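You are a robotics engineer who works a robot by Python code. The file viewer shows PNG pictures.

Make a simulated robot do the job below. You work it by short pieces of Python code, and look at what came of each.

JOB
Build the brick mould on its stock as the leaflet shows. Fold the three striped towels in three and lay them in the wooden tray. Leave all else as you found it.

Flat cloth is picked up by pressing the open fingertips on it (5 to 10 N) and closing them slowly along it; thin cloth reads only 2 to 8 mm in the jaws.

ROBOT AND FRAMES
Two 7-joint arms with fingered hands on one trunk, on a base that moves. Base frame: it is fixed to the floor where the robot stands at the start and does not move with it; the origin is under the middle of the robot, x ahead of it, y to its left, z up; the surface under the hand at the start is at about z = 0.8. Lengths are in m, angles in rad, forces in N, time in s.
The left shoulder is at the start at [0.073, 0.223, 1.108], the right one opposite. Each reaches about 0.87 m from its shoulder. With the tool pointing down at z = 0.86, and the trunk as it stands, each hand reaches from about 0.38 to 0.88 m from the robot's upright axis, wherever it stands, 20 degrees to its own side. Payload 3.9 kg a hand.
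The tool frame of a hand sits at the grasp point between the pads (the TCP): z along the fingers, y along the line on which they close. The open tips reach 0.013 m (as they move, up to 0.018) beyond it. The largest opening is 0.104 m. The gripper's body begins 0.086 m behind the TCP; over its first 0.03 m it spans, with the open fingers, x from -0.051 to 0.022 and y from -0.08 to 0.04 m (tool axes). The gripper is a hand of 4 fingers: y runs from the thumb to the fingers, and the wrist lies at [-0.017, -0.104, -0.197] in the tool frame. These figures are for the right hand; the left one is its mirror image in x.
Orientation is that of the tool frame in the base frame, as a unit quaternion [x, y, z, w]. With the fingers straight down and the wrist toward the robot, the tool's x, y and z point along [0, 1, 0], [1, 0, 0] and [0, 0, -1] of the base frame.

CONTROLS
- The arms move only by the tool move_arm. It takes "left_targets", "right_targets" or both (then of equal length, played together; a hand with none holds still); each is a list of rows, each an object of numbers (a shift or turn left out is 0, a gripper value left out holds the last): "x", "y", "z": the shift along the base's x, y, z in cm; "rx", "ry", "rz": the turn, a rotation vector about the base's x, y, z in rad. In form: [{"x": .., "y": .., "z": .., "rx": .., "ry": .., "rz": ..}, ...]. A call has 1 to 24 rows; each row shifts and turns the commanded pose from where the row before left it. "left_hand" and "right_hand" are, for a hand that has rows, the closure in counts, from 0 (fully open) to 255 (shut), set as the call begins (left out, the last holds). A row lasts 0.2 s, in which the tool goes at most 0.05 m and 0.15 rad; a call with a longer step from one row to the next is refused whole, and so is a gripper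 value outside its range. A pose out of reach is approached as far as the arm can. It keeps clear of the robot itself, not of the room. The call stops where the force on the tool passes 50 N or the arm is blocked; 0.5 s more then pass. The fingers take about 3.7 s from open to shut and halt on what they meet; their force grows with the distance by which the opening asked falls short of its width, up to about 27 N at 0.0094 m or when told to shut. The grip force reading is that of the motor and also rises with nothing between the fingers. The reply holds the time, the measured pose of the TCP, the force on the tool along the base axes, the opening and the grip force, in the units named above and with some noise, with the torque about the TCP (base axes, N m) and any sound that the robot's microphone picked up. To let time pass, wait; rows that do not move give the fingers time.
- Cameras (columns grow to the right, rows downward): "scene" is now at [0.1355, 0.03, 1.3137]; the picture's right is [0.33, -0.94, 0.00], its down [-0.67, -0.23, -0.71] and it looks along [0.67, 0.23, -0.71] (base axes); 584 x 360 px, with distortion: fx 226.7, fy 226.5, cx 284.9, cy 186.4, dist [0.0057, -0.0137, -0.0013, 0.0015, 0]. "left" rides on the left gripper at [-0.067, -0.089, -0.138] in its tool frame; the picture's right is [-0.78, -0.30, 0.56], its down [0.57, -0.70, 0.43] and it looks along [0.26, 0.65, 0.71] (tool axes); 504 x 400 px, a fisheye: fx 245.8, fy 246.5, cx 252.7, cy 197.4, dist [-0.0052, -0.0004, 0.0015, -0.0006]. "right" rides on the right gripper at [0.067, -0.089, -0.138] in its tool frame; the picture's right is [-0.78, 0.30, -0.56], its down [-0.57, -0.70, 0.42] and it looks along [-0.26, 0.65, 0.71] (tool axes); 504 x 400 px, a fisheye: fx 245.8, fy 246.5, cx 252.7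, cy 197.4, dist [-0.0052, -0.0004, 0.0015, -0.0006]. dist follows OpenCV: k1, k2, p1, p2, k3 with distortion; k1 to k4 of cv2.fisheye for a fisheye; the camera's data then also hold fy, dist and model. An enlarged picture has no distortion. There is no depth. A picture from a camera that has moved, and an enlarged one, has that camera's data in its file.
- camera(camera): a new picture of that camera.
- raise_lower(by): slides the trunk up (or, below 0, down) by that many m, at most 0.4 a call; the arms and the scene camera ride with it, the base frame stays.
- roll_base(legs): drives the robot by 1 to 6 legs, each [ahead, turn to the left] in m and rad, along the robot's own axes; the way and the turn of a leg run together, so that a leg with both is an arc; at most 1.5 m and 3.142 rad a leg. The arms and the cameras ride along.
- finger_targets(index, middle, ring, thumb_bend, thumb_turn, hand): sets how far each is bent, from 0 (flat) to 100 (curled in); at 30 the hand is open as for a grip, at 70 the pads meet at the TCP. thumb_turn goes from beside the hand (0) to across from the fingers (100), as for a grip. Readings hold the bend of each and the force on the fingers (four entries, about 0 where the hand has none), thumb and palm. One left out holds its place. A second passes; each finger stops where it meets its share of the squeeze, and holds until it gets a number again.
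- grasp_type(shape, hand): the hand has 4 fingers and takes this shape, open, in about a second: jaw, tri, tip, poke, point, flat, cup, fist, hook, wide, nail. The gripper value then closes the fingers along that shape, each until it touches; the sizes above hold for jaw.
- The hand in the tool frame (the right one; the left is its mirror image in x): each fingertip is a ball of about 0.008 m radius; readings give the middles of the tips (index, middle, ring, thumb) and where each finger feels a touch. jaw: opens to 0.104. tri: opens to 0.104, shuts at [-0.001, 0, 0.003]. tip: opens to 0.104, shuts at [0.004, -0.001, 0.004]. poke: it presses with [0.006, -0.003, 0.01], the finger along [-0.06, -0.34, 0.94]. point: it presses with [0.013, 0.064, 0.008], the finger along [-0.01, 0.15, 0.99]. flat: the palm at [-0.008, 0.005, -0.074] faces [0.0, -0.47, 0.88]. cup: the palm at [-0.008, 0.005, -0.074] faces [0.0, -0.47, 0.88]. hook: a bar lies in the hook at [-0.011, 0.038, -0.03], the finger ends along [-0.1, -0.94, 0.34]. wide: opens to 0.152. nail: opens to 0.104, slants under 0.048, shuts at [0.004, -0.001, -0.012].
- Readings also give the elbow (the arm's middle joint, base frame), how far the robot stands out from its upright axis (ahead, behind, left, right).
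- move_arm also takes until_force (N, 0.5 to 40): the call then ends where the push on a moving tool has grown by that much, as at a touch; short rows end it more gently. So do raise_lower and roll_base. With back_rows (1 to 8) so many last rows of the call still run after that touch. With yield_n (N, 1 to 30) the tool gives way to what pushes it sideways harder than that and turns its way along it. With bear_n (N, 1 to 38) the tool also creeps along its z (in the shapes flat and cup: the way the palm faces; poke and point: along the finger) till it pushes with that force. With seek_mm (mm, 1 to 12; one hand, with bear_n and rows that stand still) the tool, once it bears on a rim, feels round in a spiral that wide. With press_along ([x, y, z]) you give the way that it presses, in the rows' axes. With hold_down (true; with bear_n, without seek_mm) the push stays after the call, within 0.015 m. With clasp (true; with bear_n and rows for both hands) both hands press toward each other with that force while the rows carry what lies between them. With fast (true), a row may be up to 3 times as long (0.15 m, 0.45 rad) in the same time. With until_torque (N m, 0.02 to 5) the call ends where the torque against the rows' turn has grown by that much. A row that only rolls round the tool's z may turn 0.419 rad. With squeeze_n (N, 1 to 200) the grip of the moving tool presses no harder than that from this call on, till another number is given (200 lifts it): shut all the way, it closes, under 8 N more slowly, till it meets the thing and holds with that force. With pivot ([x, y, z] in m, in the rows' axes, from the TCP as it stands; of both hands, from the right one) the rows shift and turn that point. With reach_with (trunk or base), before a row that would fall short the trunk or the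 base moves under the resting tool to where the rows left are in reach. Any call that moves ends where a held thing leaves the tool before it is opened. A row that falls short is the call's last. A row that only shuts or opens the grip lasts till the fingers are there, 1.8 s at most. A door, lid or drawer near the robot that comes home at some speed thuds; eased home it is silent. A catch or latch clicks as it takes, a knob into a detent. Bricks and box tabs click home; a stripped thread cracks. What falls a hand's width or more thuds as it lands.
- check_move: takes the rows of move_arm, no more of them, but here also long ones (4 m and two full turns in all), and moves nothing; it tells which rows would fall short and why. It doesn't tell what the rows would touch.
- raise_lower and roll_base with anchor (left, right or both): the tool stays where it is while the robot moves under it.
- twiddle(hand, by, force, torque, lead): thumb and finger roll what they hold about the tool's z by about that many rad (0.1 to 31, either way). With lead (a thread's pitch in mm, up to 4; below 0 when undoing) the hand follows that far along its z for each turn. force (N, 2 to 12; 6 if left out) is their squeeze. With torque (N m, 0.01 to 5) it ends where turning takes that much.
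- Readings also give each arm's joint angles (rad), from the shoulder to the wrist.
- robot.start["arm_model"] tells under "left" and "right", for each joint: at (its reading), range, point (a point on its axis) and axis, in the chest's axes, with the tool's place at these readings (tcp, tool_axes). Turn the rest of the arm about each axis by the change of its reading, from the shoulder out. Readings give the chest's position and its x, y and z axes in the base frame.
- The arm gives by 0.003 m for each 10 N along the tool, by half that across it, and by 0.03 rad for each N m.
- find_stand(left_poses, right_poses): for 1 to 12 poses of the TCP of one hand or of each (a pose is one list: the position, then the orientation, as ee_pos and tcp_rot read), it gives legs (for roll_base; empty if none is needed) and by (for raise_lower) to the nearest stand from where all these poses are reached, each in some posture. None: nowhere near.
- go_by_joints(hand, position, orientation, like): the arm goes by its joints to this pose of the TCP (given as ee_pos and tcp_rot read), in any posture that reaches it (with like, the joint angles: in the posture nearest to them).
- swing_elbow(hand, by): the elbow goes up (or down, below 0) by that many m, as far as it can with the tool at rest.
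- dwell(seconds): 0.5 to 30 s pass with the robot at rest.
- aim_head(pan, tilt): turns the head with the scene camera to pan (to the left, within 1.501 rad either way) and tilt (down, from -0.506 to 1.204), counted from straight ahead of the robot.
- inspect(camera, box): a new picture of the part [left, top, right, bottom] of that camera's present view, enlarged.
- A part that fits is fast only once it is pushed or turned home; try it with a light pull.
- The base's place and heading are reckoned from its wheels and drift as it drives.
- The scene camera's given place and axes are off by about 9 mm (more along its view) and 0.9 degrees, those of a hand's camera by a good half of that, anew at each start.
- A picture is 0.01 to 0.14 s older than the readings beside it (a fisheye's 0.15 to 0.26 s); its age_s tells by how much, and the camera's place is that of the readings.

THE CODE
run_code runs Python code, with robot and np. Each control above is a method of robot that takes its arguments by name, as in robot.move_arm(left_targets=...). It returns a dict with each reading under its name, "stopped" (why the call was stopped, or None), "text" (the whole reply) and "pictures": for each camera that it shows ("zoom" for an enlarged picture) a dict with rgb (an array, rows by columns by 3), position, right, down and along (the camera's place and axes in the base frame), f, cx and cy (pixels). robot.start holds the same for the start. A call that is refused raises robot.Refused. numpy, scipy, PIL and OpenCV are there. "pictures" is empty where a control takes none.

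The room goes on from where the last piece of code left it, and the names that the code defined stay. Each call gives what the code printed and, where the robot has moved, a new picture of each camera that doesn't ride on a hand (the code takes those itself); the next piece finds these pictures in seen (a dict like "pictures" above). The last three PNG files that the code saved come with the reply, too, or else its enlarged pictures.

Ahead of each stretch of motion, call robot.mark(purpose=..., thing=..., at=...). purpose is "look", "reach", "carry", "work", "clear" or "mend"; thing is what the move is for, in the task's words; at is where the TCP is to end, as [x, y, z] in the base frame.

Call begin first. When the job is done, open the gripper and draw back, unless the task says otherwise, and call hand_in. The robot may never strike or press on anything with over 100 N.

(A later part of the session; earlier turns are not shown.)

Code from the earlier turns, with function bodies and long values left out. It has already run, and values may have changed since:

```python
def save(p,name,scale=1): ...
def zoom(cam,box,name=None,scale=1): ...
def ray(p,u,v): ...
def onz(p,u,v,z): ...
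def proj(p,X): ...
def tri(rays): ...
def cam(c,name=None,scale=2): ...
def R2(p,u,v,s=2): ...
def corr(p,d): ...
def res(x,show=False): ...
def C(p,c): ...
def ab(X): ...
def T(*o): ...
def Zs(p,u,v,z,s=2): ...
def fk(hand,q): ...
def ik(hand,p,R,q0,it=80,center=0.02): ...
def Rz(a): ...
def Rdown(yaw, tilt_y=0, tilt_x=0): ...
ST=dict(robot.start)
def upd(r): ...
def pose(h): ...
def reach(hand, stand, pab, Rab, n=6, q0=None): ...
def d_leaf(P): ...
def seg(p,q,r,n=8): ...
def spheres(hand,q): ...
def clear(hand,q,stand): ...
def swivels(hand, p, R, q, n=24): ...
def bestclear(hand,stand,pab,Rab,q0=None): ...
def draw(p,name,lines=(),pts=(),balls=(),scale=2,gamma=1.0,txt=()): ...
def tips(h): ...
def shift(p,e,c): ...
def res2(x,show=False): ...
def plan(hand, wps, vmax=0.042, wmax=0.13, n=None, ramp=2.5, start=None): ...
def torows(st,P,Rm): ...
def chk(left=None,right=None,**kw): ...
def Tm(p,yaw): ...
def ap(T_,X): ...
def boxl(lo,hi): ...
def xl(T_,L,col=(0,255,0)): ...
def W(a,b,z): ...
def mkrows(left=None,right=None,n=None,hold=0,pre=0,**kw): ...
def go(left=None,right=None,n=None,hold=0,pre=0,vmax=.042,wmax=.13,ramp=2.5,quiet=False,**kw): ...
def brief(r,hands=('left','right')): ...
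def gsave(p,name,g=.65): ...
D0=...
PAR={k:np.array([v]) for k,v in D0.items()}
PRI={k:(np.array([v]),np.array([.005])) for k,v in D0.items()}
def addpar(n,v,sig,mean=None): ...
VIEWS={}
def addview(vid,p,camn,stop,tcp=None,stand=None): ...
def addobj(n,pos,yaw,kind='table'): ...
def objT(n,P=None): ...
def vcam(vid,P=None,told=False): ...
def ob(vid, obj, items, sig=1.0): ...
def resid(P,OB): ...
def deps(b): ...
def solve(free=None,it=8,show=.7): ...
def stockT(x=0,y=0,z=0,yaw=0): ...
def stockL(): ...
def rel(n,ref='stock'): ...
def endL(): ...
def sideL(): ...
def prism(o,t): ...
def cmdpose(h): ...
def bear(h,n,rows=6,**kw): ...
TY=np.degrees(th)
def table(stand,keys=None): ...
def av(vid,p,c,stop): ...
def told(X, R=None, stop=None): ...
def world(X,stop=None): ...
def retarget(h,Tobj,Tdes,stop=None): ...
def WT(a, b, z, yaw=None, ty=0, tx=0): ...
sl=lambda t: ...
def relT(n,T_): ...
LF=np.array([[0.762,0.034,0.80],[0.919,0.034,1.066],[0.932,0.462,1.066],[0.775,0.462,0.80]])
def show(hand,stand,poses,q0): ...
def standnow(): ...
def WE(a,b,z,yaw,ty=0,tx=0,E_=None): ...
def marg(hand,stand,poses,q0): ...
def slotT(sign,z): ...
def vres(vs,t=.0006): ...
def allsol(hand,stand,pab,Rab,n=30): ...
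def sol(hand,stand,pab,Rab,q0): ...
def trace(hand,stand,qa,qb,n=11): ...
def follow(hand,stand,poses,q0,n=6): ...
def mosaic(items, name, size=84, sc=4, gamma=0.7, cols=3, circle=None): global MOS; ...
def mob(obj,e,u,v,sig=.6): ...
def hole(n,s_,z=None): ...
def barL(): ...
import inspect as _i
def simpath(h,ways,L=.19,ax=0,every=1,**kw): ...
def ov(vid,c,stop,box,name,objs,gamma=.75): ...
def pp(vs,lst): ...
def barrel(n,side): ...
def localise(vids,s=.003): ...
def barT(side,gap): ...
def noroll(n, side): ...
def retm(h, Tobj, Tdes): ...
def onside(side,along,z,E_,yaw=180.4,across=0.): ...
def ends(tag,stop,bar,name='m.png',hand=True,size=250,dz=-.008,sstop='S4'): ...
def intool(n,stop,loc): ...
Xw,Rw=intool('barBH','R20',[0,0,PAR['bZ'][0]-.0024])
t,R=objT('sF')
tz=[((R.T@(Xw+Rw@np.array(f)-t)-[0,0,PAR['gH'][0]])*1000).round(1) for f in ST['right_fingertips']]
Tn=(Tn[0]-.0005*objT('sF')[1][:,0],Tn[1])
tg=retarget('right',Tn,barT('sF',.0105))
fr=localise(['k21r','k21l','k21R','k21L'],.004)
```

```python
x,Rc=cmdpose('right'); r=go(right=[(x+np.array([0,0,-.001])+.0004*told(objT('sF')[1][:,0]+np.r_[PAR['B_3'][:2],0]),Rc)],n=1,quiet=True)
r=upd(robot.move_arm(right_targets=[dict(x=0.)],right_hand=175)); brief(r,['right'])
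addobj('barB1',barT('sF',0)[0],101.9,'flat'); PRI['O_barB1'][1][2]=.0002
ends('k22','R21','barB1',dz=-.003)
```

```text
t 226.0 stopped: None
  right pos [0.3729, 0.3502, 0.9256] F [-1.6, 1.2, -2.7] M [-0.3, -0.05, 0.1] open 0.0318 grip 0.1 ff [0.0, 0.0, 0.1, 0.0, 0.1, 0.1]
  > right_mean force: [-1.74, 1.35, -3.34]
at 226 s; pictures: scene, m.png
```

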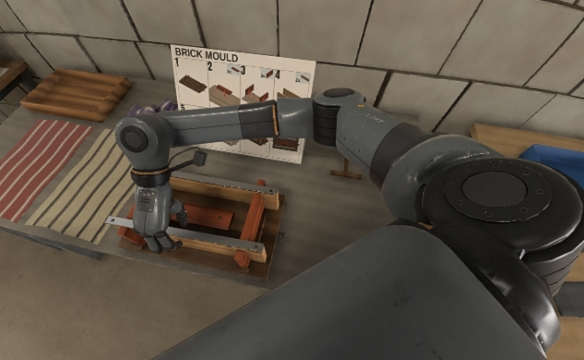

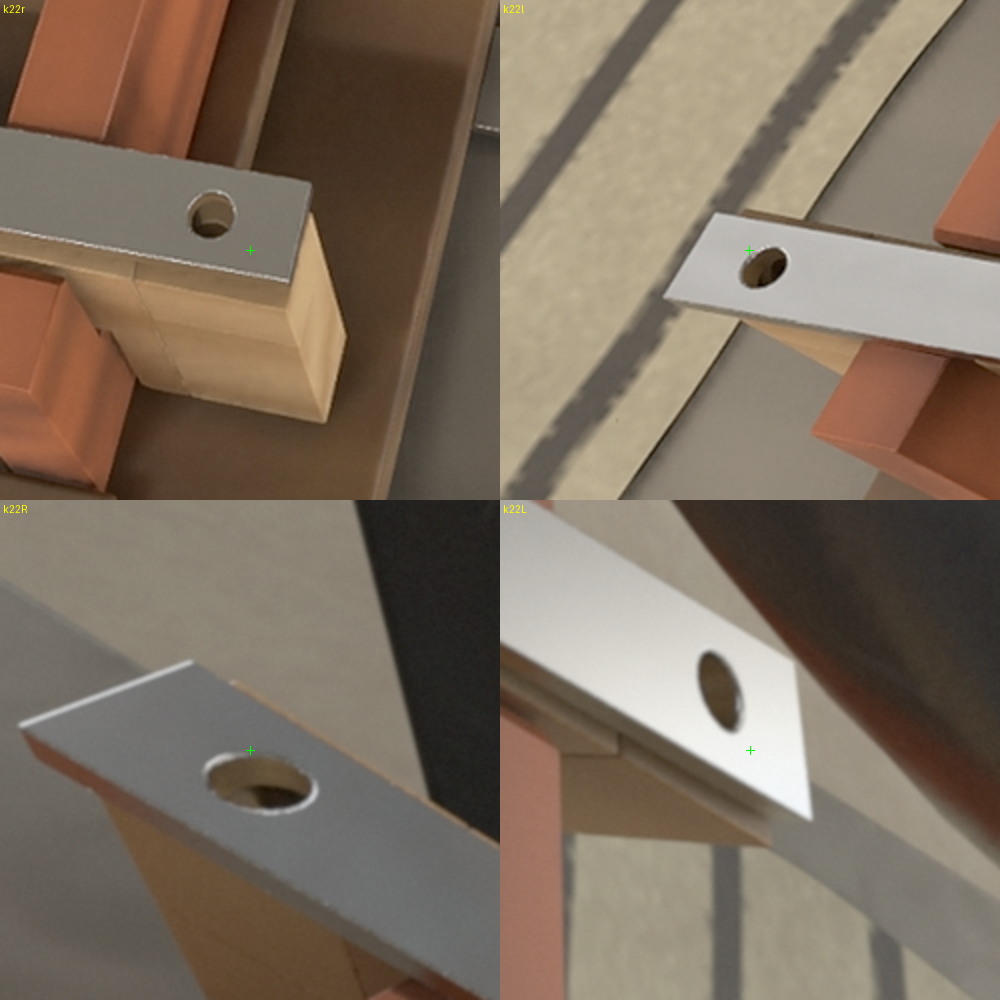

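```python
EF=PAR['E_R20'][:3].copy()
pL_=onside('sF',.103,.9148,EF); pm=onside('sF',.06,.922,EF); pR_=onside('sF',-.106,.9148,EF)
robot.mark(purpose='work',thing='square the second metal strip on the front side board',at=[float(v) for v in pL_[0]])
r=go(right=[pm,pL_],right_hand=170,vmax=.035)
r=upd(robot.move_arm(right_targets=[dict(x=0.)],right_hand=255,squeeze_n=9)); brief(r,['right']); print(ST['right_fingertips'])
r=upd(robot.move_arm(right_targets=[dict(x=0.)],right_hand=175))
robot.mark(purpose='work',thing='square the second metal strip on the front side board',at=[float(v) for v in pR_[0]])
r=go(right=[pR_],vmax=.035)
r=upd(robot.move_arm(right_targets=[dict(x=0.)],right_hand=255,squeeze_n=9)); brief(r,['right']); print(ST['right_fingertips'])
r=upd(robot.move_arm(right_targets=[dict(x=0.)],right_hand=172)); brief(r,['right'])
addobj('barB2',barT('sF',0)[0],101.9,'flat'); PRI['O_barB2'][1][2]=.0002; addpar('E_R23',PAR['E_R20'].copy(),[.001]*3+[.004]*3)
ends('k23','R23','barB2',dz=-.003)
```

```text
t 227.4 stopped: None
  right pos [0.3509, 0.4506, 0.9158] F [-1.6, 1.3, -2.7] M [-0.3, -0.04, 0.09] open 0.0337 grip 0.2 ff [0.1, 0.0, 0.0, 0.0, 0.0, 0.0]
t 229.1 stopped: None
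  right pos [0.3511, 0.4506, 0.9154] F [-1.8, 1.4, -2.4] M [-0.32, -0.05, 0.15] open 0.017 grip 8.8 ff [2.2, 4.6, 0.1, 0.0, 6.4, 0.2]
  > right_mean force: [-1.76, 1.26, -2.45]
  > right_touch: [[0.0073, 0.0091, 0.0021], [-0.0111, 0.0087, 0.0022], -, [0.0, -0.0093, 0.0028]]
[[0.0075, 0.0148, 0.0035], [-0.0117, 0.0154, 0.0034], [-0.0294, -0.0075, -0.0584], [-0.0003, -0.015, 0.0013]]
t 232.3 stopped: None
  right pos [0.3983, 0.2473, 0.9161] F [-1.8, 1.3, -2.3] M [-0.3, -0.08, 0.11] open 0.0329 grip 0.1 ff [0.0, 0.0, 0.0, 0.0, 0.1, 0.0]
t 233.8 stopped: None
  right pos [0.398, 0.2476, 0.9158] F [-2.0, 1.3, -2.5] M [-0.33, -0.07, 0.12] open 0.0126 grip 9.5 ff [4.3, 4.3, 0.0, 0.0, 8.2, 0.1]
  > right_mean force: [-2.07, 1.34, -2.44]
  > right_touch: [[0.0077, 0.008, 0.0044], [-0.011, 0.0079, 0.0041], -, [-0.0001, -0.0102, 0.0022]]
[[0.0086, 0.013, 0.0037], [-0.0118, 0.0141, 0.0039], [-0.0297, -0.0078, -0.0594], [0.0006, -0.0161, 0.0041]]
t 235.2 stopped: None
  right pos [0.3982, 0.2477, 0.9161] F [-1.8, 1.5, -2.7] M [-0.32, -0.06, 0.12] open 0.0326 grip 0.1 ff [0.1, 0.0, 0.0, 0.1, 0.0, 0.1]
  > right_mean force: [-1.87, 1.36, -2.78]
at 235 s; pictures: scene, m.png
```

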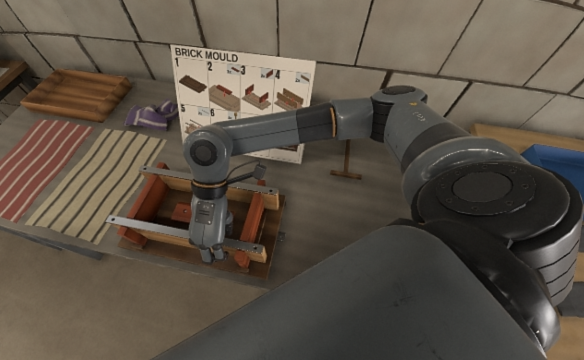

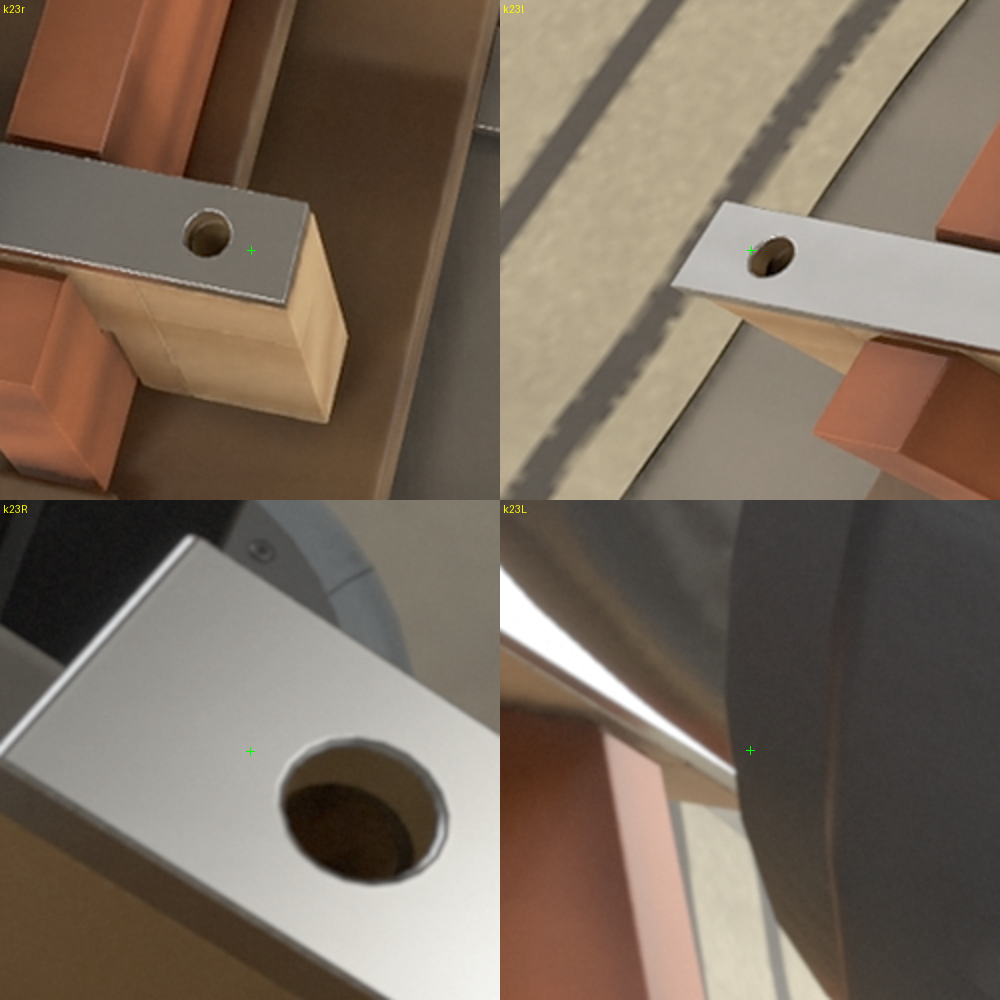

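```python
for o,e,u,v in [('barB2','-gS,0,bZ',208,232),('barB2','-bL,bW,bZ',285,303),('barB2','-bL,-bW,bZ',308,201),
 ('barB2','gS,0,bZ',771,256),('barB2','bL,bW,bZ',671,286),('barB2','bL,-bW,bZ',723,200)]: mob(o,e,u,v)
solve(free=['O_barB2'],show=.5); barrel('barB2','sF')
print(LF if 'LF' in globals() else None)
import os; print(sorted(os.listdir('.')))
print([ (k,VIEWS[k]['cam'],VIEWS[k]['stop']) for k in VIEWS][-80:])
```

```text
n 6 rms mm 0.33 []
1 hole offset mm (along,across,gap) [-0.1  0.7  0.4]
-1 hole offset mm (along,across,gap) [-0.1 -0.2  0.1]
(array([-0. ,  0.3, 75.7]), array([ 0.16, -0.06,  0.04]))
[[0.762 0.034 0.8  ]
 [0.919 0.034 1.066]
 [0.932 0.462 1.066]
 [0.775 0.462 0.8  ]]
['.link', '.mark', '.new', '.shown', 'a.png', 'b.png', 'c.png', 'm.png', 'now.json', 'pics', 'printed.txt', 'r.png', 's.png', 'z1.png', 'z2.png', 'z3.png']
[('g1', 'right', 'R7'), ('g2', 'right', 'R7'), ('g1s', 'scene', 'S2'), ('K3', 'scene', 'S2'), ('h0', 'scene', 'S3'), ('i1', 'right', 'R8'), ('i2', 'right', 'R8'), ('i3', 'right', 'R8'), ('j1', 'right', 'R9'), ('j2', 'right', 'R9'), ('k1', 'right', 'R10'), ('k2', 'right', 'R10'), ('k1s', 'scene', 'S4'), ('k3s', 'scene', 'S4'), ('k4s', 'scene', 'S4'), ('m0', 'scene', 'S4'), ('_t', 'right', 'R23'), ('m1', 'scene', 'S4'), ('m2', 'scene', 'S4'), ('m3', 'scene', 'S4'), ('m4', 'scene', 'S4'), ('n1', 'right', 'R11'), ('n2', 'right', 'R11'), ('n3', 'right', 'R11'), ('n4', 'right', 'R11'), ('n5', 'scene', 'S4'), ('n6', 'scene', 'S4'), ('n7', 'right', 'R11'), ('o1', 'right', 'R12'), ('o2', 'scene', 'S4'), ('a13', 'right', 'R13_a13'), ('b13', 'right', 'R13_b13'), ('c13', 'scene', 'S4_c13'), ('d13', 'scene', 'S4_d13'), ('e13', 'right', 'R13'), ('f13', 'right', 'R13'), ('a14', 'right', 'R14'), ('b14', 'right', 'R14'), ('c14', 'scene', 'S4'),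 ('d14', 'scene', 'S4'), ('g14', 'scene', 'S4'), ('h14', 'right', 'R14'), ('k15r', 'scene', 'S4'), ('k15l', 'scene', 'S4'), ('k15R', 'right', 'R15'), ('k15L', 'right', 'R15'), ('k16r', 'scene', 'S4'), ('k16l', 'scene', 'S4'), ('k16R', 'right', 'R16'), ('k16L', 'right', 'R16'), ('k17r', 'scene', 'S4'), ('k17l', 'scene', 'S4'), ('k18r', 'scene', 'S4'), ('k18l', 'scene', 'S4'), ('k18R', 'right', 'R18'), ('k18L', 'right', 'R18'), ('r19', 'right', 'R19'), ('k19a', 'right', 'R19'), ('k19b', 'right', 'R19'), ('k19c', 'right', 'R19'), ('r20', 'right', 'R20'), ('k20r', 'scene', 'S4'), ('k20l', 'scene', 'S4'), ('k20R', 'right', 'R20'), ('k20L', 'right', 'R20'), ('k20a', 'right', 'R20'), ('k20b', 'right', 'R20'), ('k20c', 'right', 'R20'), ('k21r', 'scene', 'S4_k21r'), ('k21l', 'scene', 'S4_k21l'), ('k21R', 'right', 'R21_k21R'), ('k21L', 'right', 'R21_k21L'), ('k22r', 'scene', 'S4'), ('k22l', 'scene', 'S4'), ('k22R', 'right', 'R21'), ('k22L', 'right', 'R21'), ('k23r', 'scene', 'S4'), ('k23l', 'scene', 'S4'), ('k23R', 'right', 'R23'), ('k23L', 'right', 'R23')]
at 235 s; pictures: none, as the robot has not moved
```

```python
st=standnow(); q0=np.array(ST['right_joint angles']); print(st,q0)
def Rab_(yaw,ty=0,tx=0): return Rdown(yaw,ty,tx)
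qs=np.array([.36,1.63,-1.21,1.36,-.26,.74,1.23])
def tryp(hand,stand,p,R,q0):
    Rs=Rz(np.radians(stand[2])); o=np.array([stand[0],stand[1],1.1077+stand[3]])
    q,e,er,m=ik(hand,Rs.T@(np.array(p)-o),Rs.T@R,np.array(q0,float))
    return q,e+.3*er,m,clear(hand,q,stand)
for stand in [st,(st[0],st[1],st[2],.02),(st[0]+.05,st[1]+.04,st[2],.12),(st[0]+.05,st[1]-.0,st[2],.12)]:
    print(np.round(stand,3))
    for yaw,ty,tx in [(90,0,0),(75,0,0),(60,0,0),(50,0,0),(90,-15,0),(90,15,0),(75,-15,0),(75,15,0),(60,0,15),(60,0,-15),(45,0,15),(45,0,-15)]:
        q,e,m,c=tryp('right',stand,(1.019,.054,.843),Rab_(yaw,ty,tx),qs); print('  ',yaw,ty,tx,'e %.3f m %.2f'%(e,m),np.round(c,3),q.round(2))
```

```text
(np.float64(0.20869121813426378), np.float64(-0.0445129589893205), np.float64(40.11059923152628), 0.11980000000000013) [ 0.909  0.801 -1.185  1.878 -1.372  1.293  1.78 ]
[ 0.209 -0.045 40.111  0.12 ]
   90 0 0 e 0.129 m 0.02 [0.059 0.008 0.092] [ 1.17  0.82 -2.55  0.36  0.84  1.14  1.27]
   75 0 0 e 0.000 m 0.27 [0.051 0.014 0.055] [ 0.98  0.87 -1.56  0.3  -0.37  0.93  1.67]
   60 0 0 e 0.000 m 0.62 [0.024 0.01  0.055] [ 0.94  1.05 -1.43  0.66 -0.63  0.64  2.08]
   50 0 0 e 0.000 m 0.69 [0.011 0.008 0.055] [ 1.04  1.12 -1.67  0.81 -0.58  0.46  2.31]
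   90 -15 0 e 0.000 m 0.58 [0.047 0.035 0.054] [ 0.86  1.01 -1.22  0.61 -0.69  0.77  1.44]
   90 15 0 e 0.368 m 0.02 [ 0.048 -0.003  0.174] [ 1.21  0.83 -2.55  0.38  1.16  1.46  1.36]
   75 -15 0 e 0.000 m 0.78 [0.021 0.025 0.054] [ 0.88  1.12 -1.35  0.82 -0.77  0.52  1.82]
   75 15 0 e 0.222 m 0.02 [0.034 0.005 0.122] [ 1.18  0.82 -2.55  0.39  1.01  1.23  1.56]
   60 0 15 e 0.001 m 0.15 [0.011 0.004 0.045] [ 1.15  0.75 -2.36  0.18  0.01  0.94  2.11]
   60 0 -15 e 0.000 m 0.86 [0.045 0.015 0.043] [ 0.72  1.13 -1.25  0.89 -0.22  0.42  1.61]
   45 0 15 e 0.000 m 0.30 [ 0.01  -0.001  0.045] [ 1.08  0.86 -1.51  0.34 -0.98  0.87  2.57]
   45 0 -15 e 0.000 m 1.15 [0.011 0.014 0.043] [ 0.77  1.23 -1.39  1.18  0.12  0.01  1.52]
[ 0.209 -0.045 40.111  0.02 ]
   90 0 0 e 0.000 m 0.17 [0.062 0.002 0.055] [ 1.16  0.9  -1.8   0.2  -0.22  1.25  1.53]
   75 0 0 e 0.000 m 0.61 [0.051 0.014 0.055] [ 1.04  1.13 -1.31  0.64 -0.74  0.96  1.93]
   60 0 0 e 0.000 m 0.72 [0.024 0.01  0.055] [ 1.1   1.26 -1.49  0.88 -0.75  0.71  2.28]
   50 0 0 e 0.000 m 0.47 [0.011 0.008 0.055] [ 1.23  1.3  -1.71  0.98 -0.77  0.56  2.53]
   90 -15 0 e 0.000 m 0.81 [0.046 0.035 0.054] [ 0.96  1.22 -1.22  0.84 -0.81  0.83  1.65]
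   90 15 0 e 0.309 m 0.02 [ 0.059 -0.016  0.15 ] [ 1.34  0.91 -2.55  0.37  0.98  1.54  1.47]
   75 -15 0 e 0.000 m 0.96 [0.02  0.025 0.054] [ 1.04  1.3  -1.38  1.   -0.91  0.62  2.04]
   75 15 0 e 0.106 m 0.02 [ 0.061 -0.01   0.083] [ 1.29  0.91 -2.55  0.35  0.72  1.29  1.71]
   60 0 15 e 0.000 m 0.46 [0.02  0.003 0.045] [ 1.19  1.02 -1.43  0.5  -1.04  1.06  2.39]
   60 0 -15 e 0.000 m 1.08 [0.045 0.015 0.043] [ 0.91  1.37 -1.39  1.11 -0.31  0.43  1.86]
   45 0 15 e 0.000 m 0.26 [ 0.015 -0.001  0.045] [ 1.24  1.09 -1.56  0.63 -1.07  0.96  2.74]
   45 0 -15 e 0.000 m 0.74 [0.011 0.014 0.043] [ 1.21  1.45 -1.83  1.38  0.08  0.03  1.79]
[ 0.259 -0.005 40.111  0.12 ]
   90 0 0 e 0.000 m 0.64 [0.074 0.002 0.055] [ 0.81  1.1  -1.24  0.68 -0.64  0.99  1.55]
   75 0 0 e 0.000 m 0.88 [0.051 0.014 0.055] [ 0.79  1.23 -1.31  0.92 -0.62  0.71  1.82]
   60 0 0 e 0.000 m 0.91 [0.024 0.01  0.055] [ 0.91  1.33 -1.55  1.11 -0.56  0.44  2.09]
   50 0 0 e 0.000 m 0.70 [0.011 0.008 0.055] [ 1.11  1.36 -1.86  1.21 -0.46  0.26  2.26]
   90 -15 0 e 0.000 m 1.03 [0.047 0.035 0.054] [ 0.7   1.28 -1.2   1.06 -0.68  0.6   1.5 ]
   90 15 0 e 0.116 m 0.02 [ 0.067 -0.043  0.086] [ 1.12  0.87 -2.55  0.35  0.78  1.37  1.38]
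   75 -15 0 e 0.000 m 1.13 [0.021 0.025 0.054] [ 0.83  1.36 -1.44  1.2  -0.72  0.35  1.86]
   75 15 0 e 0.000 m 0.38 [ 0.077 -0.021  0.047] [ 0.88  0.98 -1.43  0.41 -0.39  1.13  1.76]
   60 0 15 e 0.000 m 0.58 [0.023 0.003 0.045] [ 1.02  1.18 -1.54  0.86 -0.96  0.77  2.43]
   60 0 -15 e 0.000 m 1.22 [0.045 0.015 0.043] [ 0.53  1.35 -1.17  1.28 -0.05  0.27  1.45]
   45 0 15 e 0.000 m 0.23 [ 0.02  -0.001  0.045] [ 1.16  1.22 -1.79  0.95 -0.93  0.64  2.77]
   45 0 -15 e 0.000 m 1.03 [0.011 0.014 0.043] [ 0.43  1.36 -1.05  1.48  0.15 -0.11  1.36]
[ 0.259 -0.045 40.111  0.12 ]
   90 0 0 e 0.000 m 0.58 [0.077 0.002 0.055] [ 0.88  1.02 -1.27  0.61 -0.67  0.98  1.59]
   75 0 0 e 0.000 m 0.83 [0.051 0.014 0.055] [ 0.86  1.15 -1.34  0.87 -0.66  0.7   1.89]
   60 0 0 e 0.000 m 0.82 [0.024 0.01  0.055] [ 1.    1.25 -1.62  1.06 -0.59  0.43  2.18]
   50 0 0 e 0.000 m 0.58 [0.011 0.008 0.055] [ 1.22  1.27 -1.98  1.17 -0.44  0.24  2.33]
   90 -15 0 e 0.000 m 0.98 [0.046 0.035 0.054] [ 0.78  1.21 -1.24  1.01 -0.75  0.59  1.59]
   90 15 0 e 0.156 m 0.02 [ 0.075 -0.04   0.1  ] [ 1.16  0.81 -2.55  0.35  0.84  1.35  1.42]
   75 -15 0 e 0.000 m 1.03 [0.02  0.025 0.054] [ 0.94  1.28 -1.51  1.15 -0.79  0.35  1.97]
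   75 15 0 e 0.000 m 0.28 [ 0.077 -0.021  0.047] [ 0.96  0.88 -1.58  0.32 -0.28  1.12  1.78]
   60 0 15 e 0.000 m 0.52 [0.023 0.003 0.045] [ 1.07  1.08 -1.55  0.78 -0.99  0.79  2.48]
   60 0 -15 e 0.000 m 1.21 [0.045 0.015 0.043] [ 0.64  1.29 -1.25  1.24 -0.1   0.23  1.53]
   45 0 15 e 0.000 m 0.18 [ 0.019 -0.001  0.045] [ 1.2   1.12 -1.81  0.87 -0.95  0.66  2.83]
   45 0 -15 e 0.000 m 1.06 [0.011 0.014 0.043] [ 0.57  1.31 -1.17  1.45  0.15 -0.16  1.4 ]
at 235 s; pictures: none, as the robot has not moved
```

```python
E=PAR['E_R19'][:3].copy()
wp=[(.4425,.152,.945,180),(.50,.11,.975,170),(.63,.01,.98,132),(.80,-.085,.95,90),(.95,-.075,.885,74,-4),(.985,-.05,.865,72,-4)]
ways=[WE(*w,E_=EF*(1-i/5)+E*(i/5)) for i,w in enumerate(wp)]
q=simpath('right',ways,L=.02,every=2,vmax=.042,wmax=.13)
# where would the pins show in the hand camera from the end of this path?
def inhandcam(pose_,pts):
    x,R_=pose_; c=x+R_@np.array([.067,-.089,-.138]); ax=[R_@np.array(v) for v in([-.78,.3,-.56],[-.57,-.7,.42],[-.26,.65,.71])]
    for P_ in pts:
        d=P_-c; u,v,w=[d@a_ for a_ in ax]; th=np.arctan2(np.hypot(u,v),w); print((2*(np.array([252.7,197.4])+246*th*np.array([u,v])/np.hypot(u,v))).round())
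inhandcam(ways[-1],[WT(1.019,b_,.84) for b_ in(.054,.097,.14,.183)])
inhandcam(WE(.95,-.075,.85,74,-4),[WT(1.019,b_,.84) for b_ in(.054,.097,.14,.183)])
inhandcam(WE(.97,-.09,.85,60,-4),[WT(1.019,b_,.84) for b_ in(.054,.097,.14,.183)])
```

```text
rows 21
[0.441 0.16  0.929] leaf 0.349 m 0.61 [0.223 0.332 0.141] e 0.000 [ 1.01  0.84 -1.26  1.9  -1.3   1.23  1.79]
[0.475 0.131 0.97 ] leaf 0.335 m 0.47 [0.252 0.32  0.183] e 0.000 [ 1.09  1.09 -1.29  2.04 -1.15  1.16  1.8 ]
[0.532 0.088 0.977] leaf 0.284 m 0.39 [0.232 0.337 0.189] e 0.000 [ 1.    1.39 -1.25  2.12 -1.05  1.09  1.75]
[0.58  0.05  0.978] leaf 0.238 m 0.35 [0.2   0.351 0.191] e 0.000 [ 0.84  1.65 -1.17  2.17 -0.95  0.99  1.7 ]
[0.631 0.013 0.979] leaf 0.191 m 0.35 [0.185 0.317 0.191] e 0.000 [ 0.67  1.87 -1.1   2.16 -0.78  0.88  1.61]
[ 0.686 -0.025  0.974] leaf 0.147 m 0.41 [0.148 0.285 0.186] e 0.000 [ 0.55  2.02 -1.1   2.11 -0.57  0.77  1.49]
[ 0.744 -0.061  0.962] leaf 0.121 m 0.50 [0.093 0.254 0.174] e 0.000 [ 0.48  2.06 -1.16  2.01 -0.38  0.69  1.43]
[ 0.809 -0.084  0.945] leaf 0.119 m 0.57 [0.069 0.213 0.158] e 0.000 [ 0.42  2.   -1.13  1.84 -0.31  0.62  1.49]
[ 0.885 -0.085  0.915] leaf 0.120 m 0.80 [0.073 0.153 0.128] e 0.000 [ 0.42  1.77 -1.07  1.54 -0.46  0.64  1.65]
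[ 0.956 -0.071  0.879] leaf 0.149 m 1.05 [0.097 0.081 0.091] e 0.000 [ 0.57  1.52 -1.14  1.2  -0.59  0.65  1.76]
[ 0.987 -0.049  0.86 ] leaf 0.166 m 0.96 [0.115 0.049 0.073] e 0.000 [ 0.68  1.36 -1.2   0.99 -0.62  0.68  1.78]
[544. 329.]
[545. 272.]
[545. 226.]
[545. 189.]
[613. 316.]
[609. 266.]
[605. 226.]
[602. 192.]
[541. 240.]
[530. 190.]
[521. 148.]
[513. 114.]
at 235 s; pictures: none, as the robot has not moved
```

```python
wp=[(.4425,.152,.945,180),(.50,.11,.975,170),(.63,.01,.98,132),(.80,-.085,.95,90),(.94,-.08,.885,73,-3),(.988,-.05,.86,70,-4)]
ways=[WE(*w,E_=EF*(1-i/5)+E*(i/5)) for i,w in enumerate(wp)]
robot.mark(purpose='reach',thing='pin block behind the leaflet, by its first pin',at=[float(v) for v in WE(1.019,.054,.843,72,-4)[0]])
r=go(right=ways)
addpar('E_R24',PAR['E_R19'].copy(),[.002]*3+[.004]*3)
pr=cam('right'); av('r24',pr,'right','R24'); draw(vcam('r24'),'r.png',pts=[W(1.019,b_,.845) for b_ in(.054,.097,.14,.183)],gamma=.65)
u,v=proj(vcam('r24'),W(1.019,.085,.83))[0]; ov('a24','right','R24',[u-45,v-45,u+45,v+45],'z1.png',[],gamma=.55)
```

```text
t 239.9 stopped: None
  right pos [0.9795, 0.1623, 0.8546] F [0.4, 1.6, 1.5] M [-0.33, 0.07, 0.05] open 0.0329 grip 0.1 ff [0.0, 0.0, 0.0, 0.0, 0.0, 0.1]
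at 240 s; pictures: scene, r.png, z1.png
```

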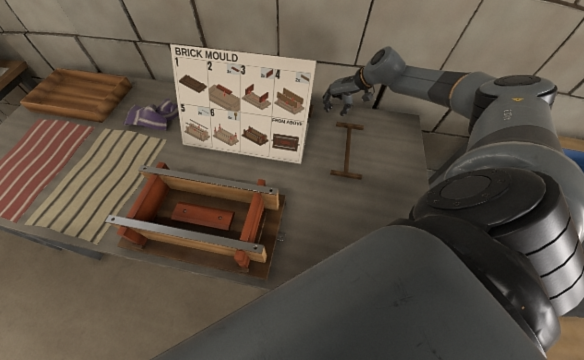

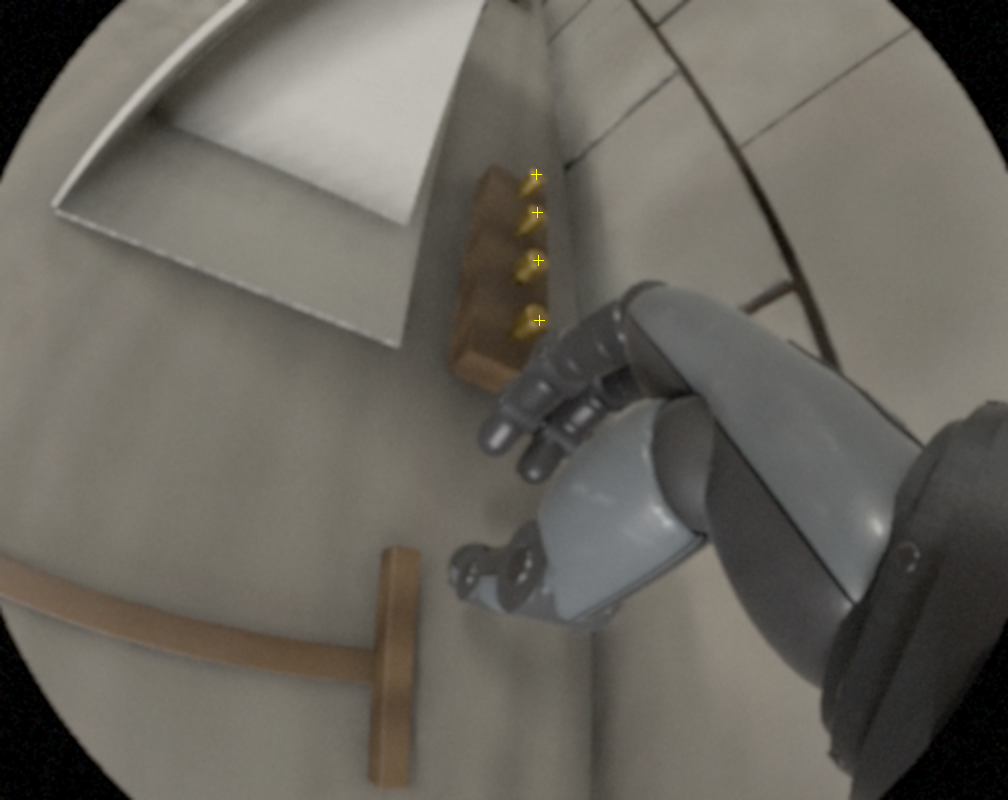

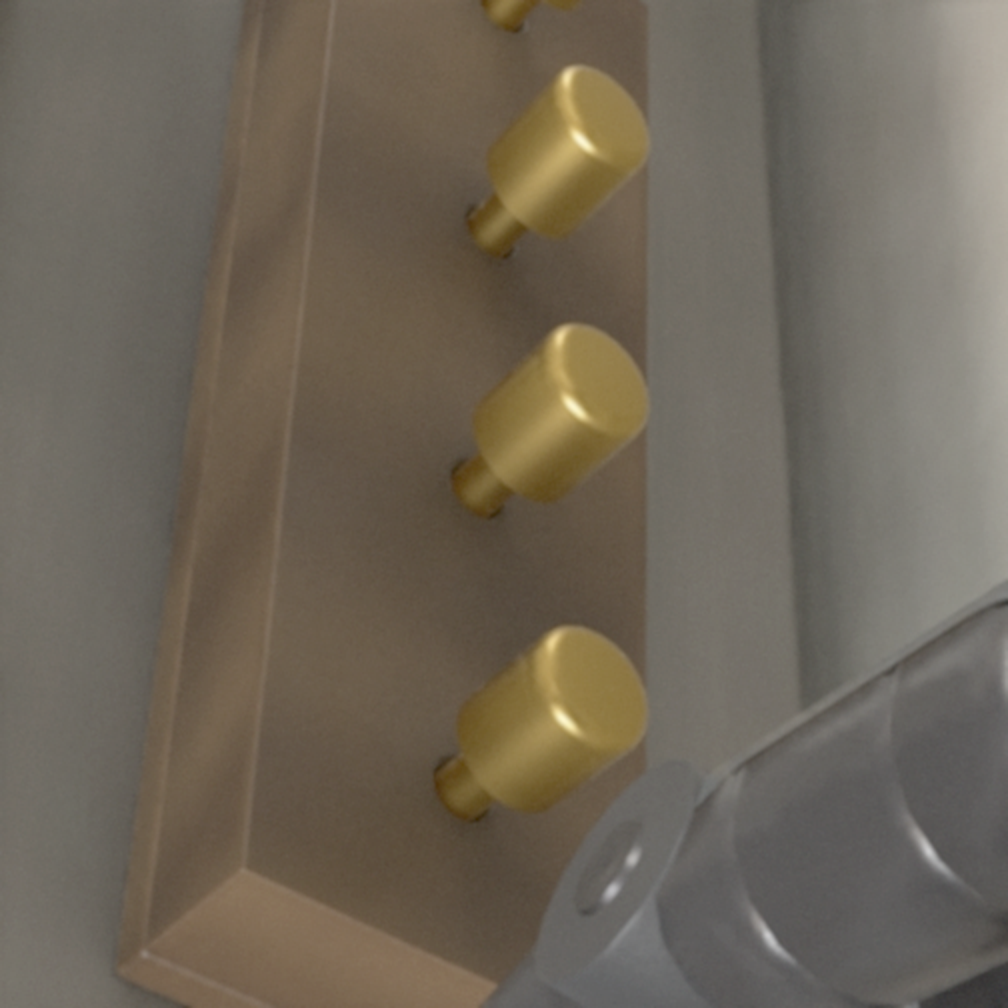

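```python
ov('b24','right','R24',[215,70,295,150],'z1.png',[],gamma=.55); ov('c24','right','R24',[205,145,285,225],'z2.png',[],gamma=.55)
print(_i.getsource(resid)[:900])
```

```text
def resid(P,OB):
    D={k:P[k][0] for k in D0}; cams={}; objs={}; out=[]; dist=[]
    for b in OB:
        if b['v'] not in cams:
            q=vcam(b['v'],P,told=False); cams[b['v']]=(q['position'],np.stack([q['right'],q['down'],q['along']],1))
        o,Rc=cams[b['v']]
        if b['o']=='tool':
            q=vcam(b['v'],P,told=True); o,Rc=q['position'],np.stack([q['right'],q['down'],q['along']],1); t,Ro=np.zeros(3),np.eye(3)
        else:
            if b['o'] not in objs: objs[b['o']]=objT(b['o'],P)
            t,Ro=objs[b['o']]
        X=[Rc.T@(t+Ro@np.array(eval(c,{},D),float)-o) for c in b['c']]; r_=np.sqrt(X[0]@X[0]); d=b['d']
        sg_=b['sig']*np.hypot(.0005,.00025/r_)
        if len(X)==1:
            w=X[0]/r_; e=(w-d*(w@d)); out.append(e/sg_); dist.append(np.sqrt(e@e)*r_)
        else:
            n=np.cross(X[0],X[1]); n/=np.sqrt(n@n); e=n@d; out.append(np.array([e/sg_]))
at 240 s; pictures: z1.png, z2.png
```

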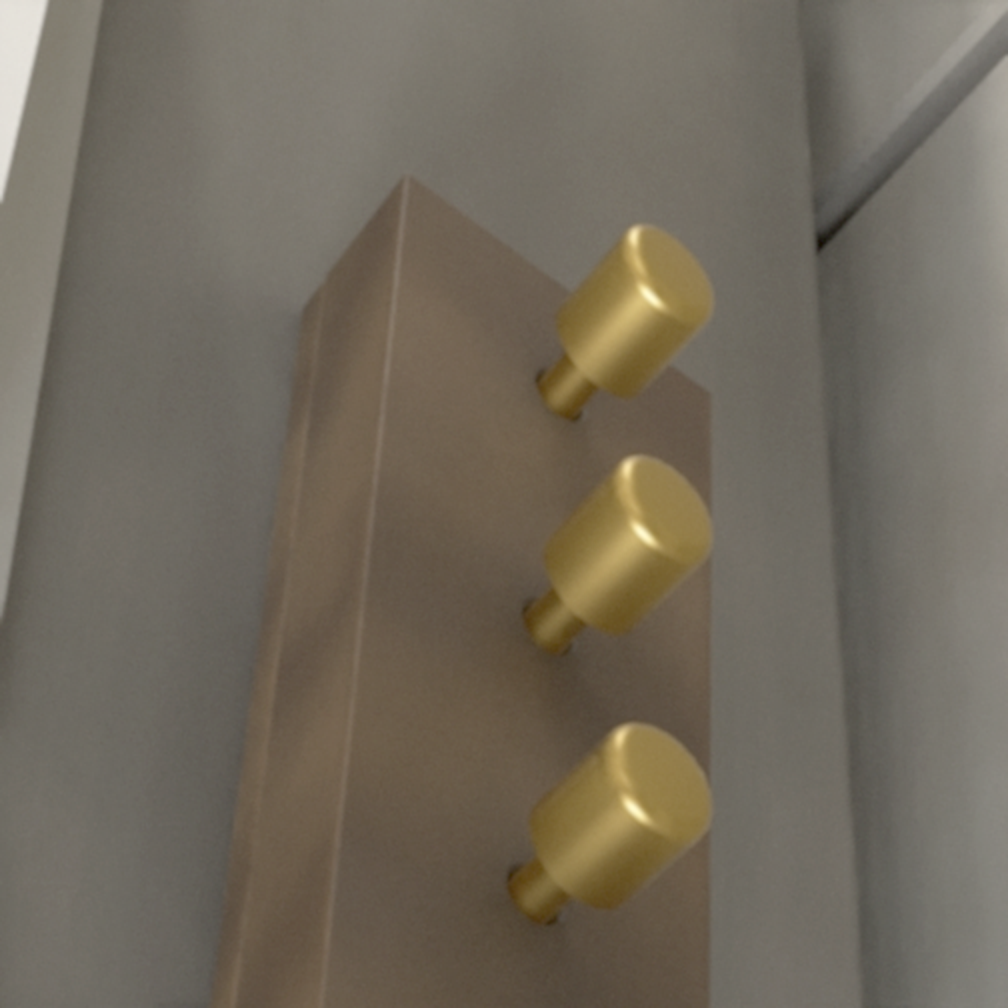

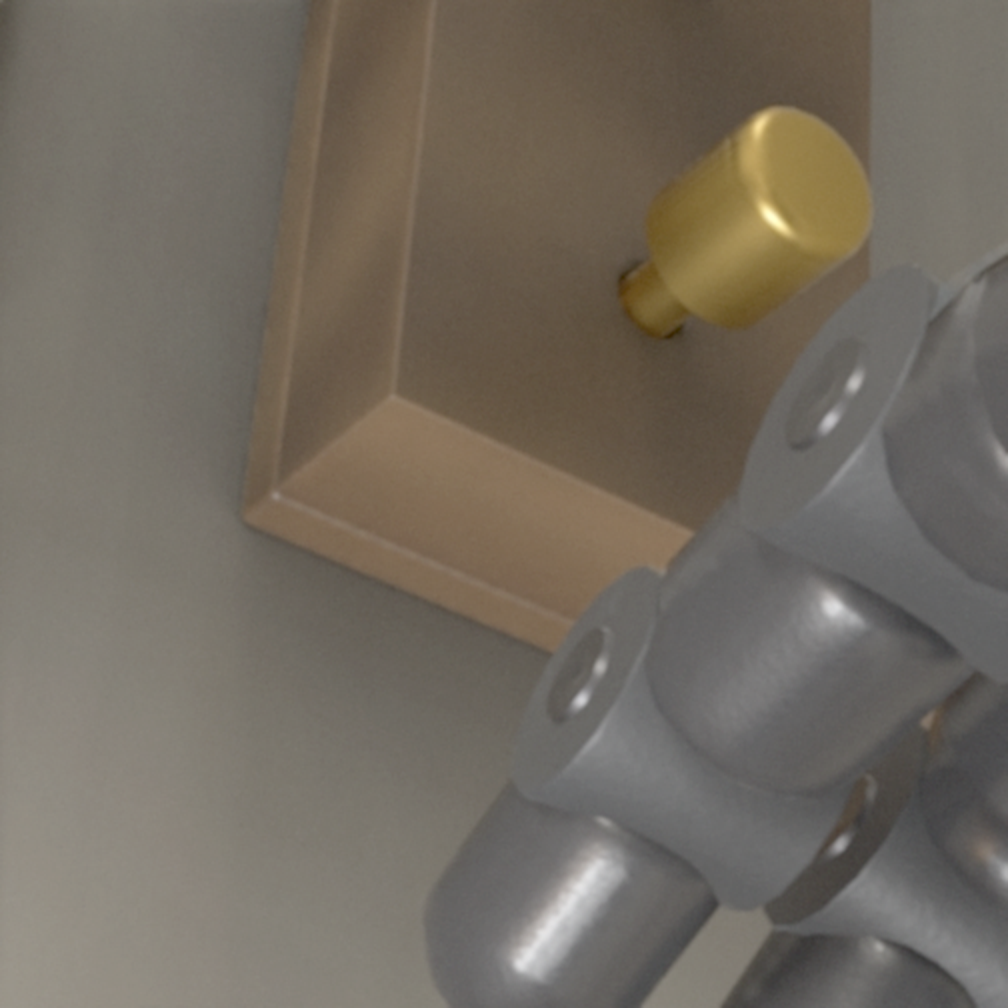

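```python
for k,v,s_ in [('qL',.086,.01),('qW',.025,.01),('qH',.023,.01),('qS',.043,.005),('qT',.047,.01)]: D0[k]=v; addpar(k,[v],[s_])
addobj('blk',W(1.019,.119,.8),TY+90,'table')
ob('c24','blk',{'-qL,qW,0':(243,519),'-qL,qW,qH':(394,396),'-1.5*qS,0,qT':(812,179),'-1.5*qS,0,qH':(653,300),'-qL,qW,qH|-qL,-qW,qH':(690,530),'-qL,qW,0|-qL,-qW,0':(550,653),'-qL,-qW,qH|qL,-qW,qH':(871,60)})
ob('b24','blk',{'qL,qW,0':(301,316),'qL,qW,qH':(406,175),'qL,-qW,qH':(712,392),'1.5*qS,0,qT':(672,273),'1.5*qS,0,qH':(560,394),'.5*qS,0,qT':(666,509),'.5*qS,0,qH':(548,626),'-.5*qS,0,qT':(663,782),'-.5*qS,0,qH':(534,895),'-qL,-qW,qH|qL,-qW,qH':(711,980)})
solve(free=['O_blk','qL','qW','qH','qS','qT'],show=.4)
print({k:PAR[k].round(4) for k in('qL','qW','qH','qS','qT')},np.degrees(PAR['O_blk'][5])-TY,ab(objT('blk')[0]))
def pinpos(i,n='blk',z=None): return ap(objT(n),[(i-2.5)*PAR['qS'][0],0,PAR['qT'][0] if z is None else z])
for i in(1,2,3,4): print(ab(pinpos(i)))
def cylL(X,r_,z0,z1,col=(0,255,0)):
    t=np.linspace(0,2*np.pi,25); L=[]
    for z in(z0,z1):
        P_=[np.array([X[0]+r_*np.cos(a_),X[1]+r_*np.sin(a_),z]) for a_ in t]; L+=[(P_[i],P_[i+1],col) for i in range(24)]
    return L
X=pinpos(1); draw(vcam('c24'),'z1.png',lines=cylL(X,.007,X[2],X[2]-.016)+cylL(X,.003,X[2]-.016,.8+PAR['qH'][0],(0,255,255)),gamma=.55)
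pz=vcam('b24'); print('table back edge',ab(Zs(pz,803,60,.8)),ab(Zs(pz,860,990,.8)))
```

```text
n 17 rms mm 0.22 [('b24', 'blk', 'qL,qW,0', np.float64(0.4))]
{'qL': array([0.0839]), 'qW': array([0.0246]), 'qH': array([0.0242]), 'qS': array([0.0416]), 'qT': array([0.0454])} 88.55918383161527 [1.02   0.1177 0.8   ]
[1.0185 0.0554 0.8454]
[1.0195 0.0969 0.8454]
[1.0205 0.1385 0.8454]
[1.0216 0.1801 0.8454]
table back edge [1.0923 0.3518 0.8   ] [1.0931 0.1403 0.8   ]
at 240 s; pictures: z1.png
```

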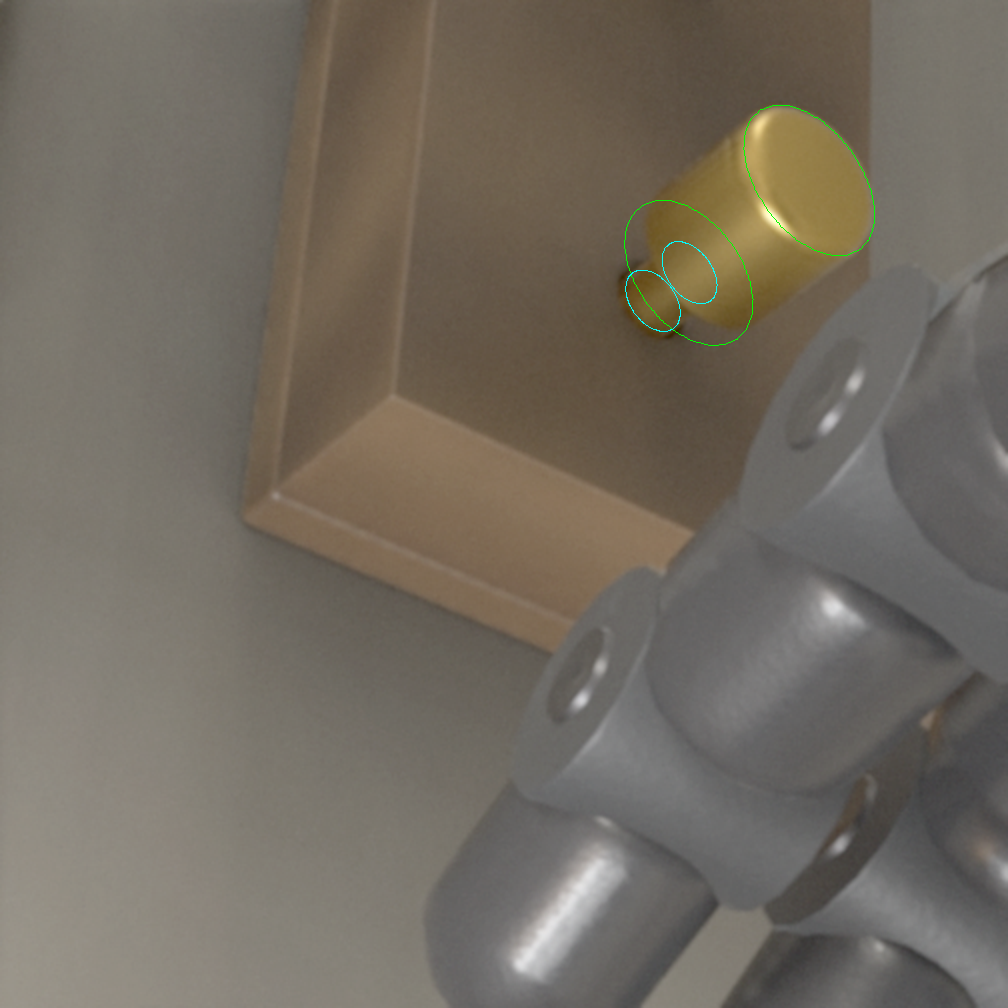

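```python
def pinpose(X,z,yaw,E_,ty=0,off=(-.0014,.001)):
    a_,b_,_=ab(X); p,R_=WE(a_,b_,z,yaw,ty,E_=E_); return p-R_@np.array([off[0],off[1],0]),R_
E=PAR['E_R24'][:3].copy()
w1=WE(1.005,.0,.872,72,-3); w2=pinpose(pinpos(1),.866,73,E,-3)
simpath('right',[w1,w2],L=.02)
r=go(right=[w1,w2],right_hand=194,vmax=.03)
addpar('E_R25',PAR['E_R24'].copy(),[.001]*3+[.003]*3)
pr=cam('right','r.png'); ov('a25','right','R25',[190,190,310,310],'z1.png',[],gamma=.55); print(ST['right_fingertips'],ST['right_elbow'],ST['right_joint angles'])
```

```text
rows 5
[ 0.994 -0.039  0.859] leaf 0.168 m 0.90 [0.112 0.041 0.072] e 0.000 [ 0.66  1.31 -1.11  0.94 -0.73  0.71  1.85]
[ 1.003 -0.015  0.866] leaf 0.164 m 0.82 [0.091 0.033 0.078] e 0.000 [ 0.74  1.25 -1.16  0.86 -0.74  0.75  1.87]
[1.011 0.02  0.867] leaf 0.165 m 0.70 [0.061 0.024 0.079] e 0.000 [ 0.83  1.14 -1.2   0.73 -0.76  0.78  1.87]
[1.017 0.045 0.864] leaf 0.171 m 0.59 [0.042 0.019 0.076] e 0.000 [ 0.89  1.05 -1.23  0.62 -0.76  0.81  1.86]
[1.019 0.056 0.861] leaf 0.174 m 0.53 [0.035 0.017 0.074] e 0.000 [ 0.91  1.01 -1.24  0.56 -0.76  0.82  1.85]
t 241.6 stopped: None
  right pos [0.9851, 0.271, 0.8614] F [0.4, 1.6, 1.2] M [-0.31, 0.06, 0.05] open 0.0266 grip 0.0 ff [0.0, 0.0, 0.0, 0.1, 0.0, 0.1]
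[[0.0093, 0.0203, 0.0032], [-0.0107, 0.0199, 0.0043], [-0.0298, -0.007, -0.0541], [-0.0004, -0.0206, 0.0015]] [0.7188, -0.035, 1.1491] [0.897, 1.0, -1.187, 0.559, -0.805, 0.824, 1.855]
at 242 s; pictures: scene, r.png, z1.png
```

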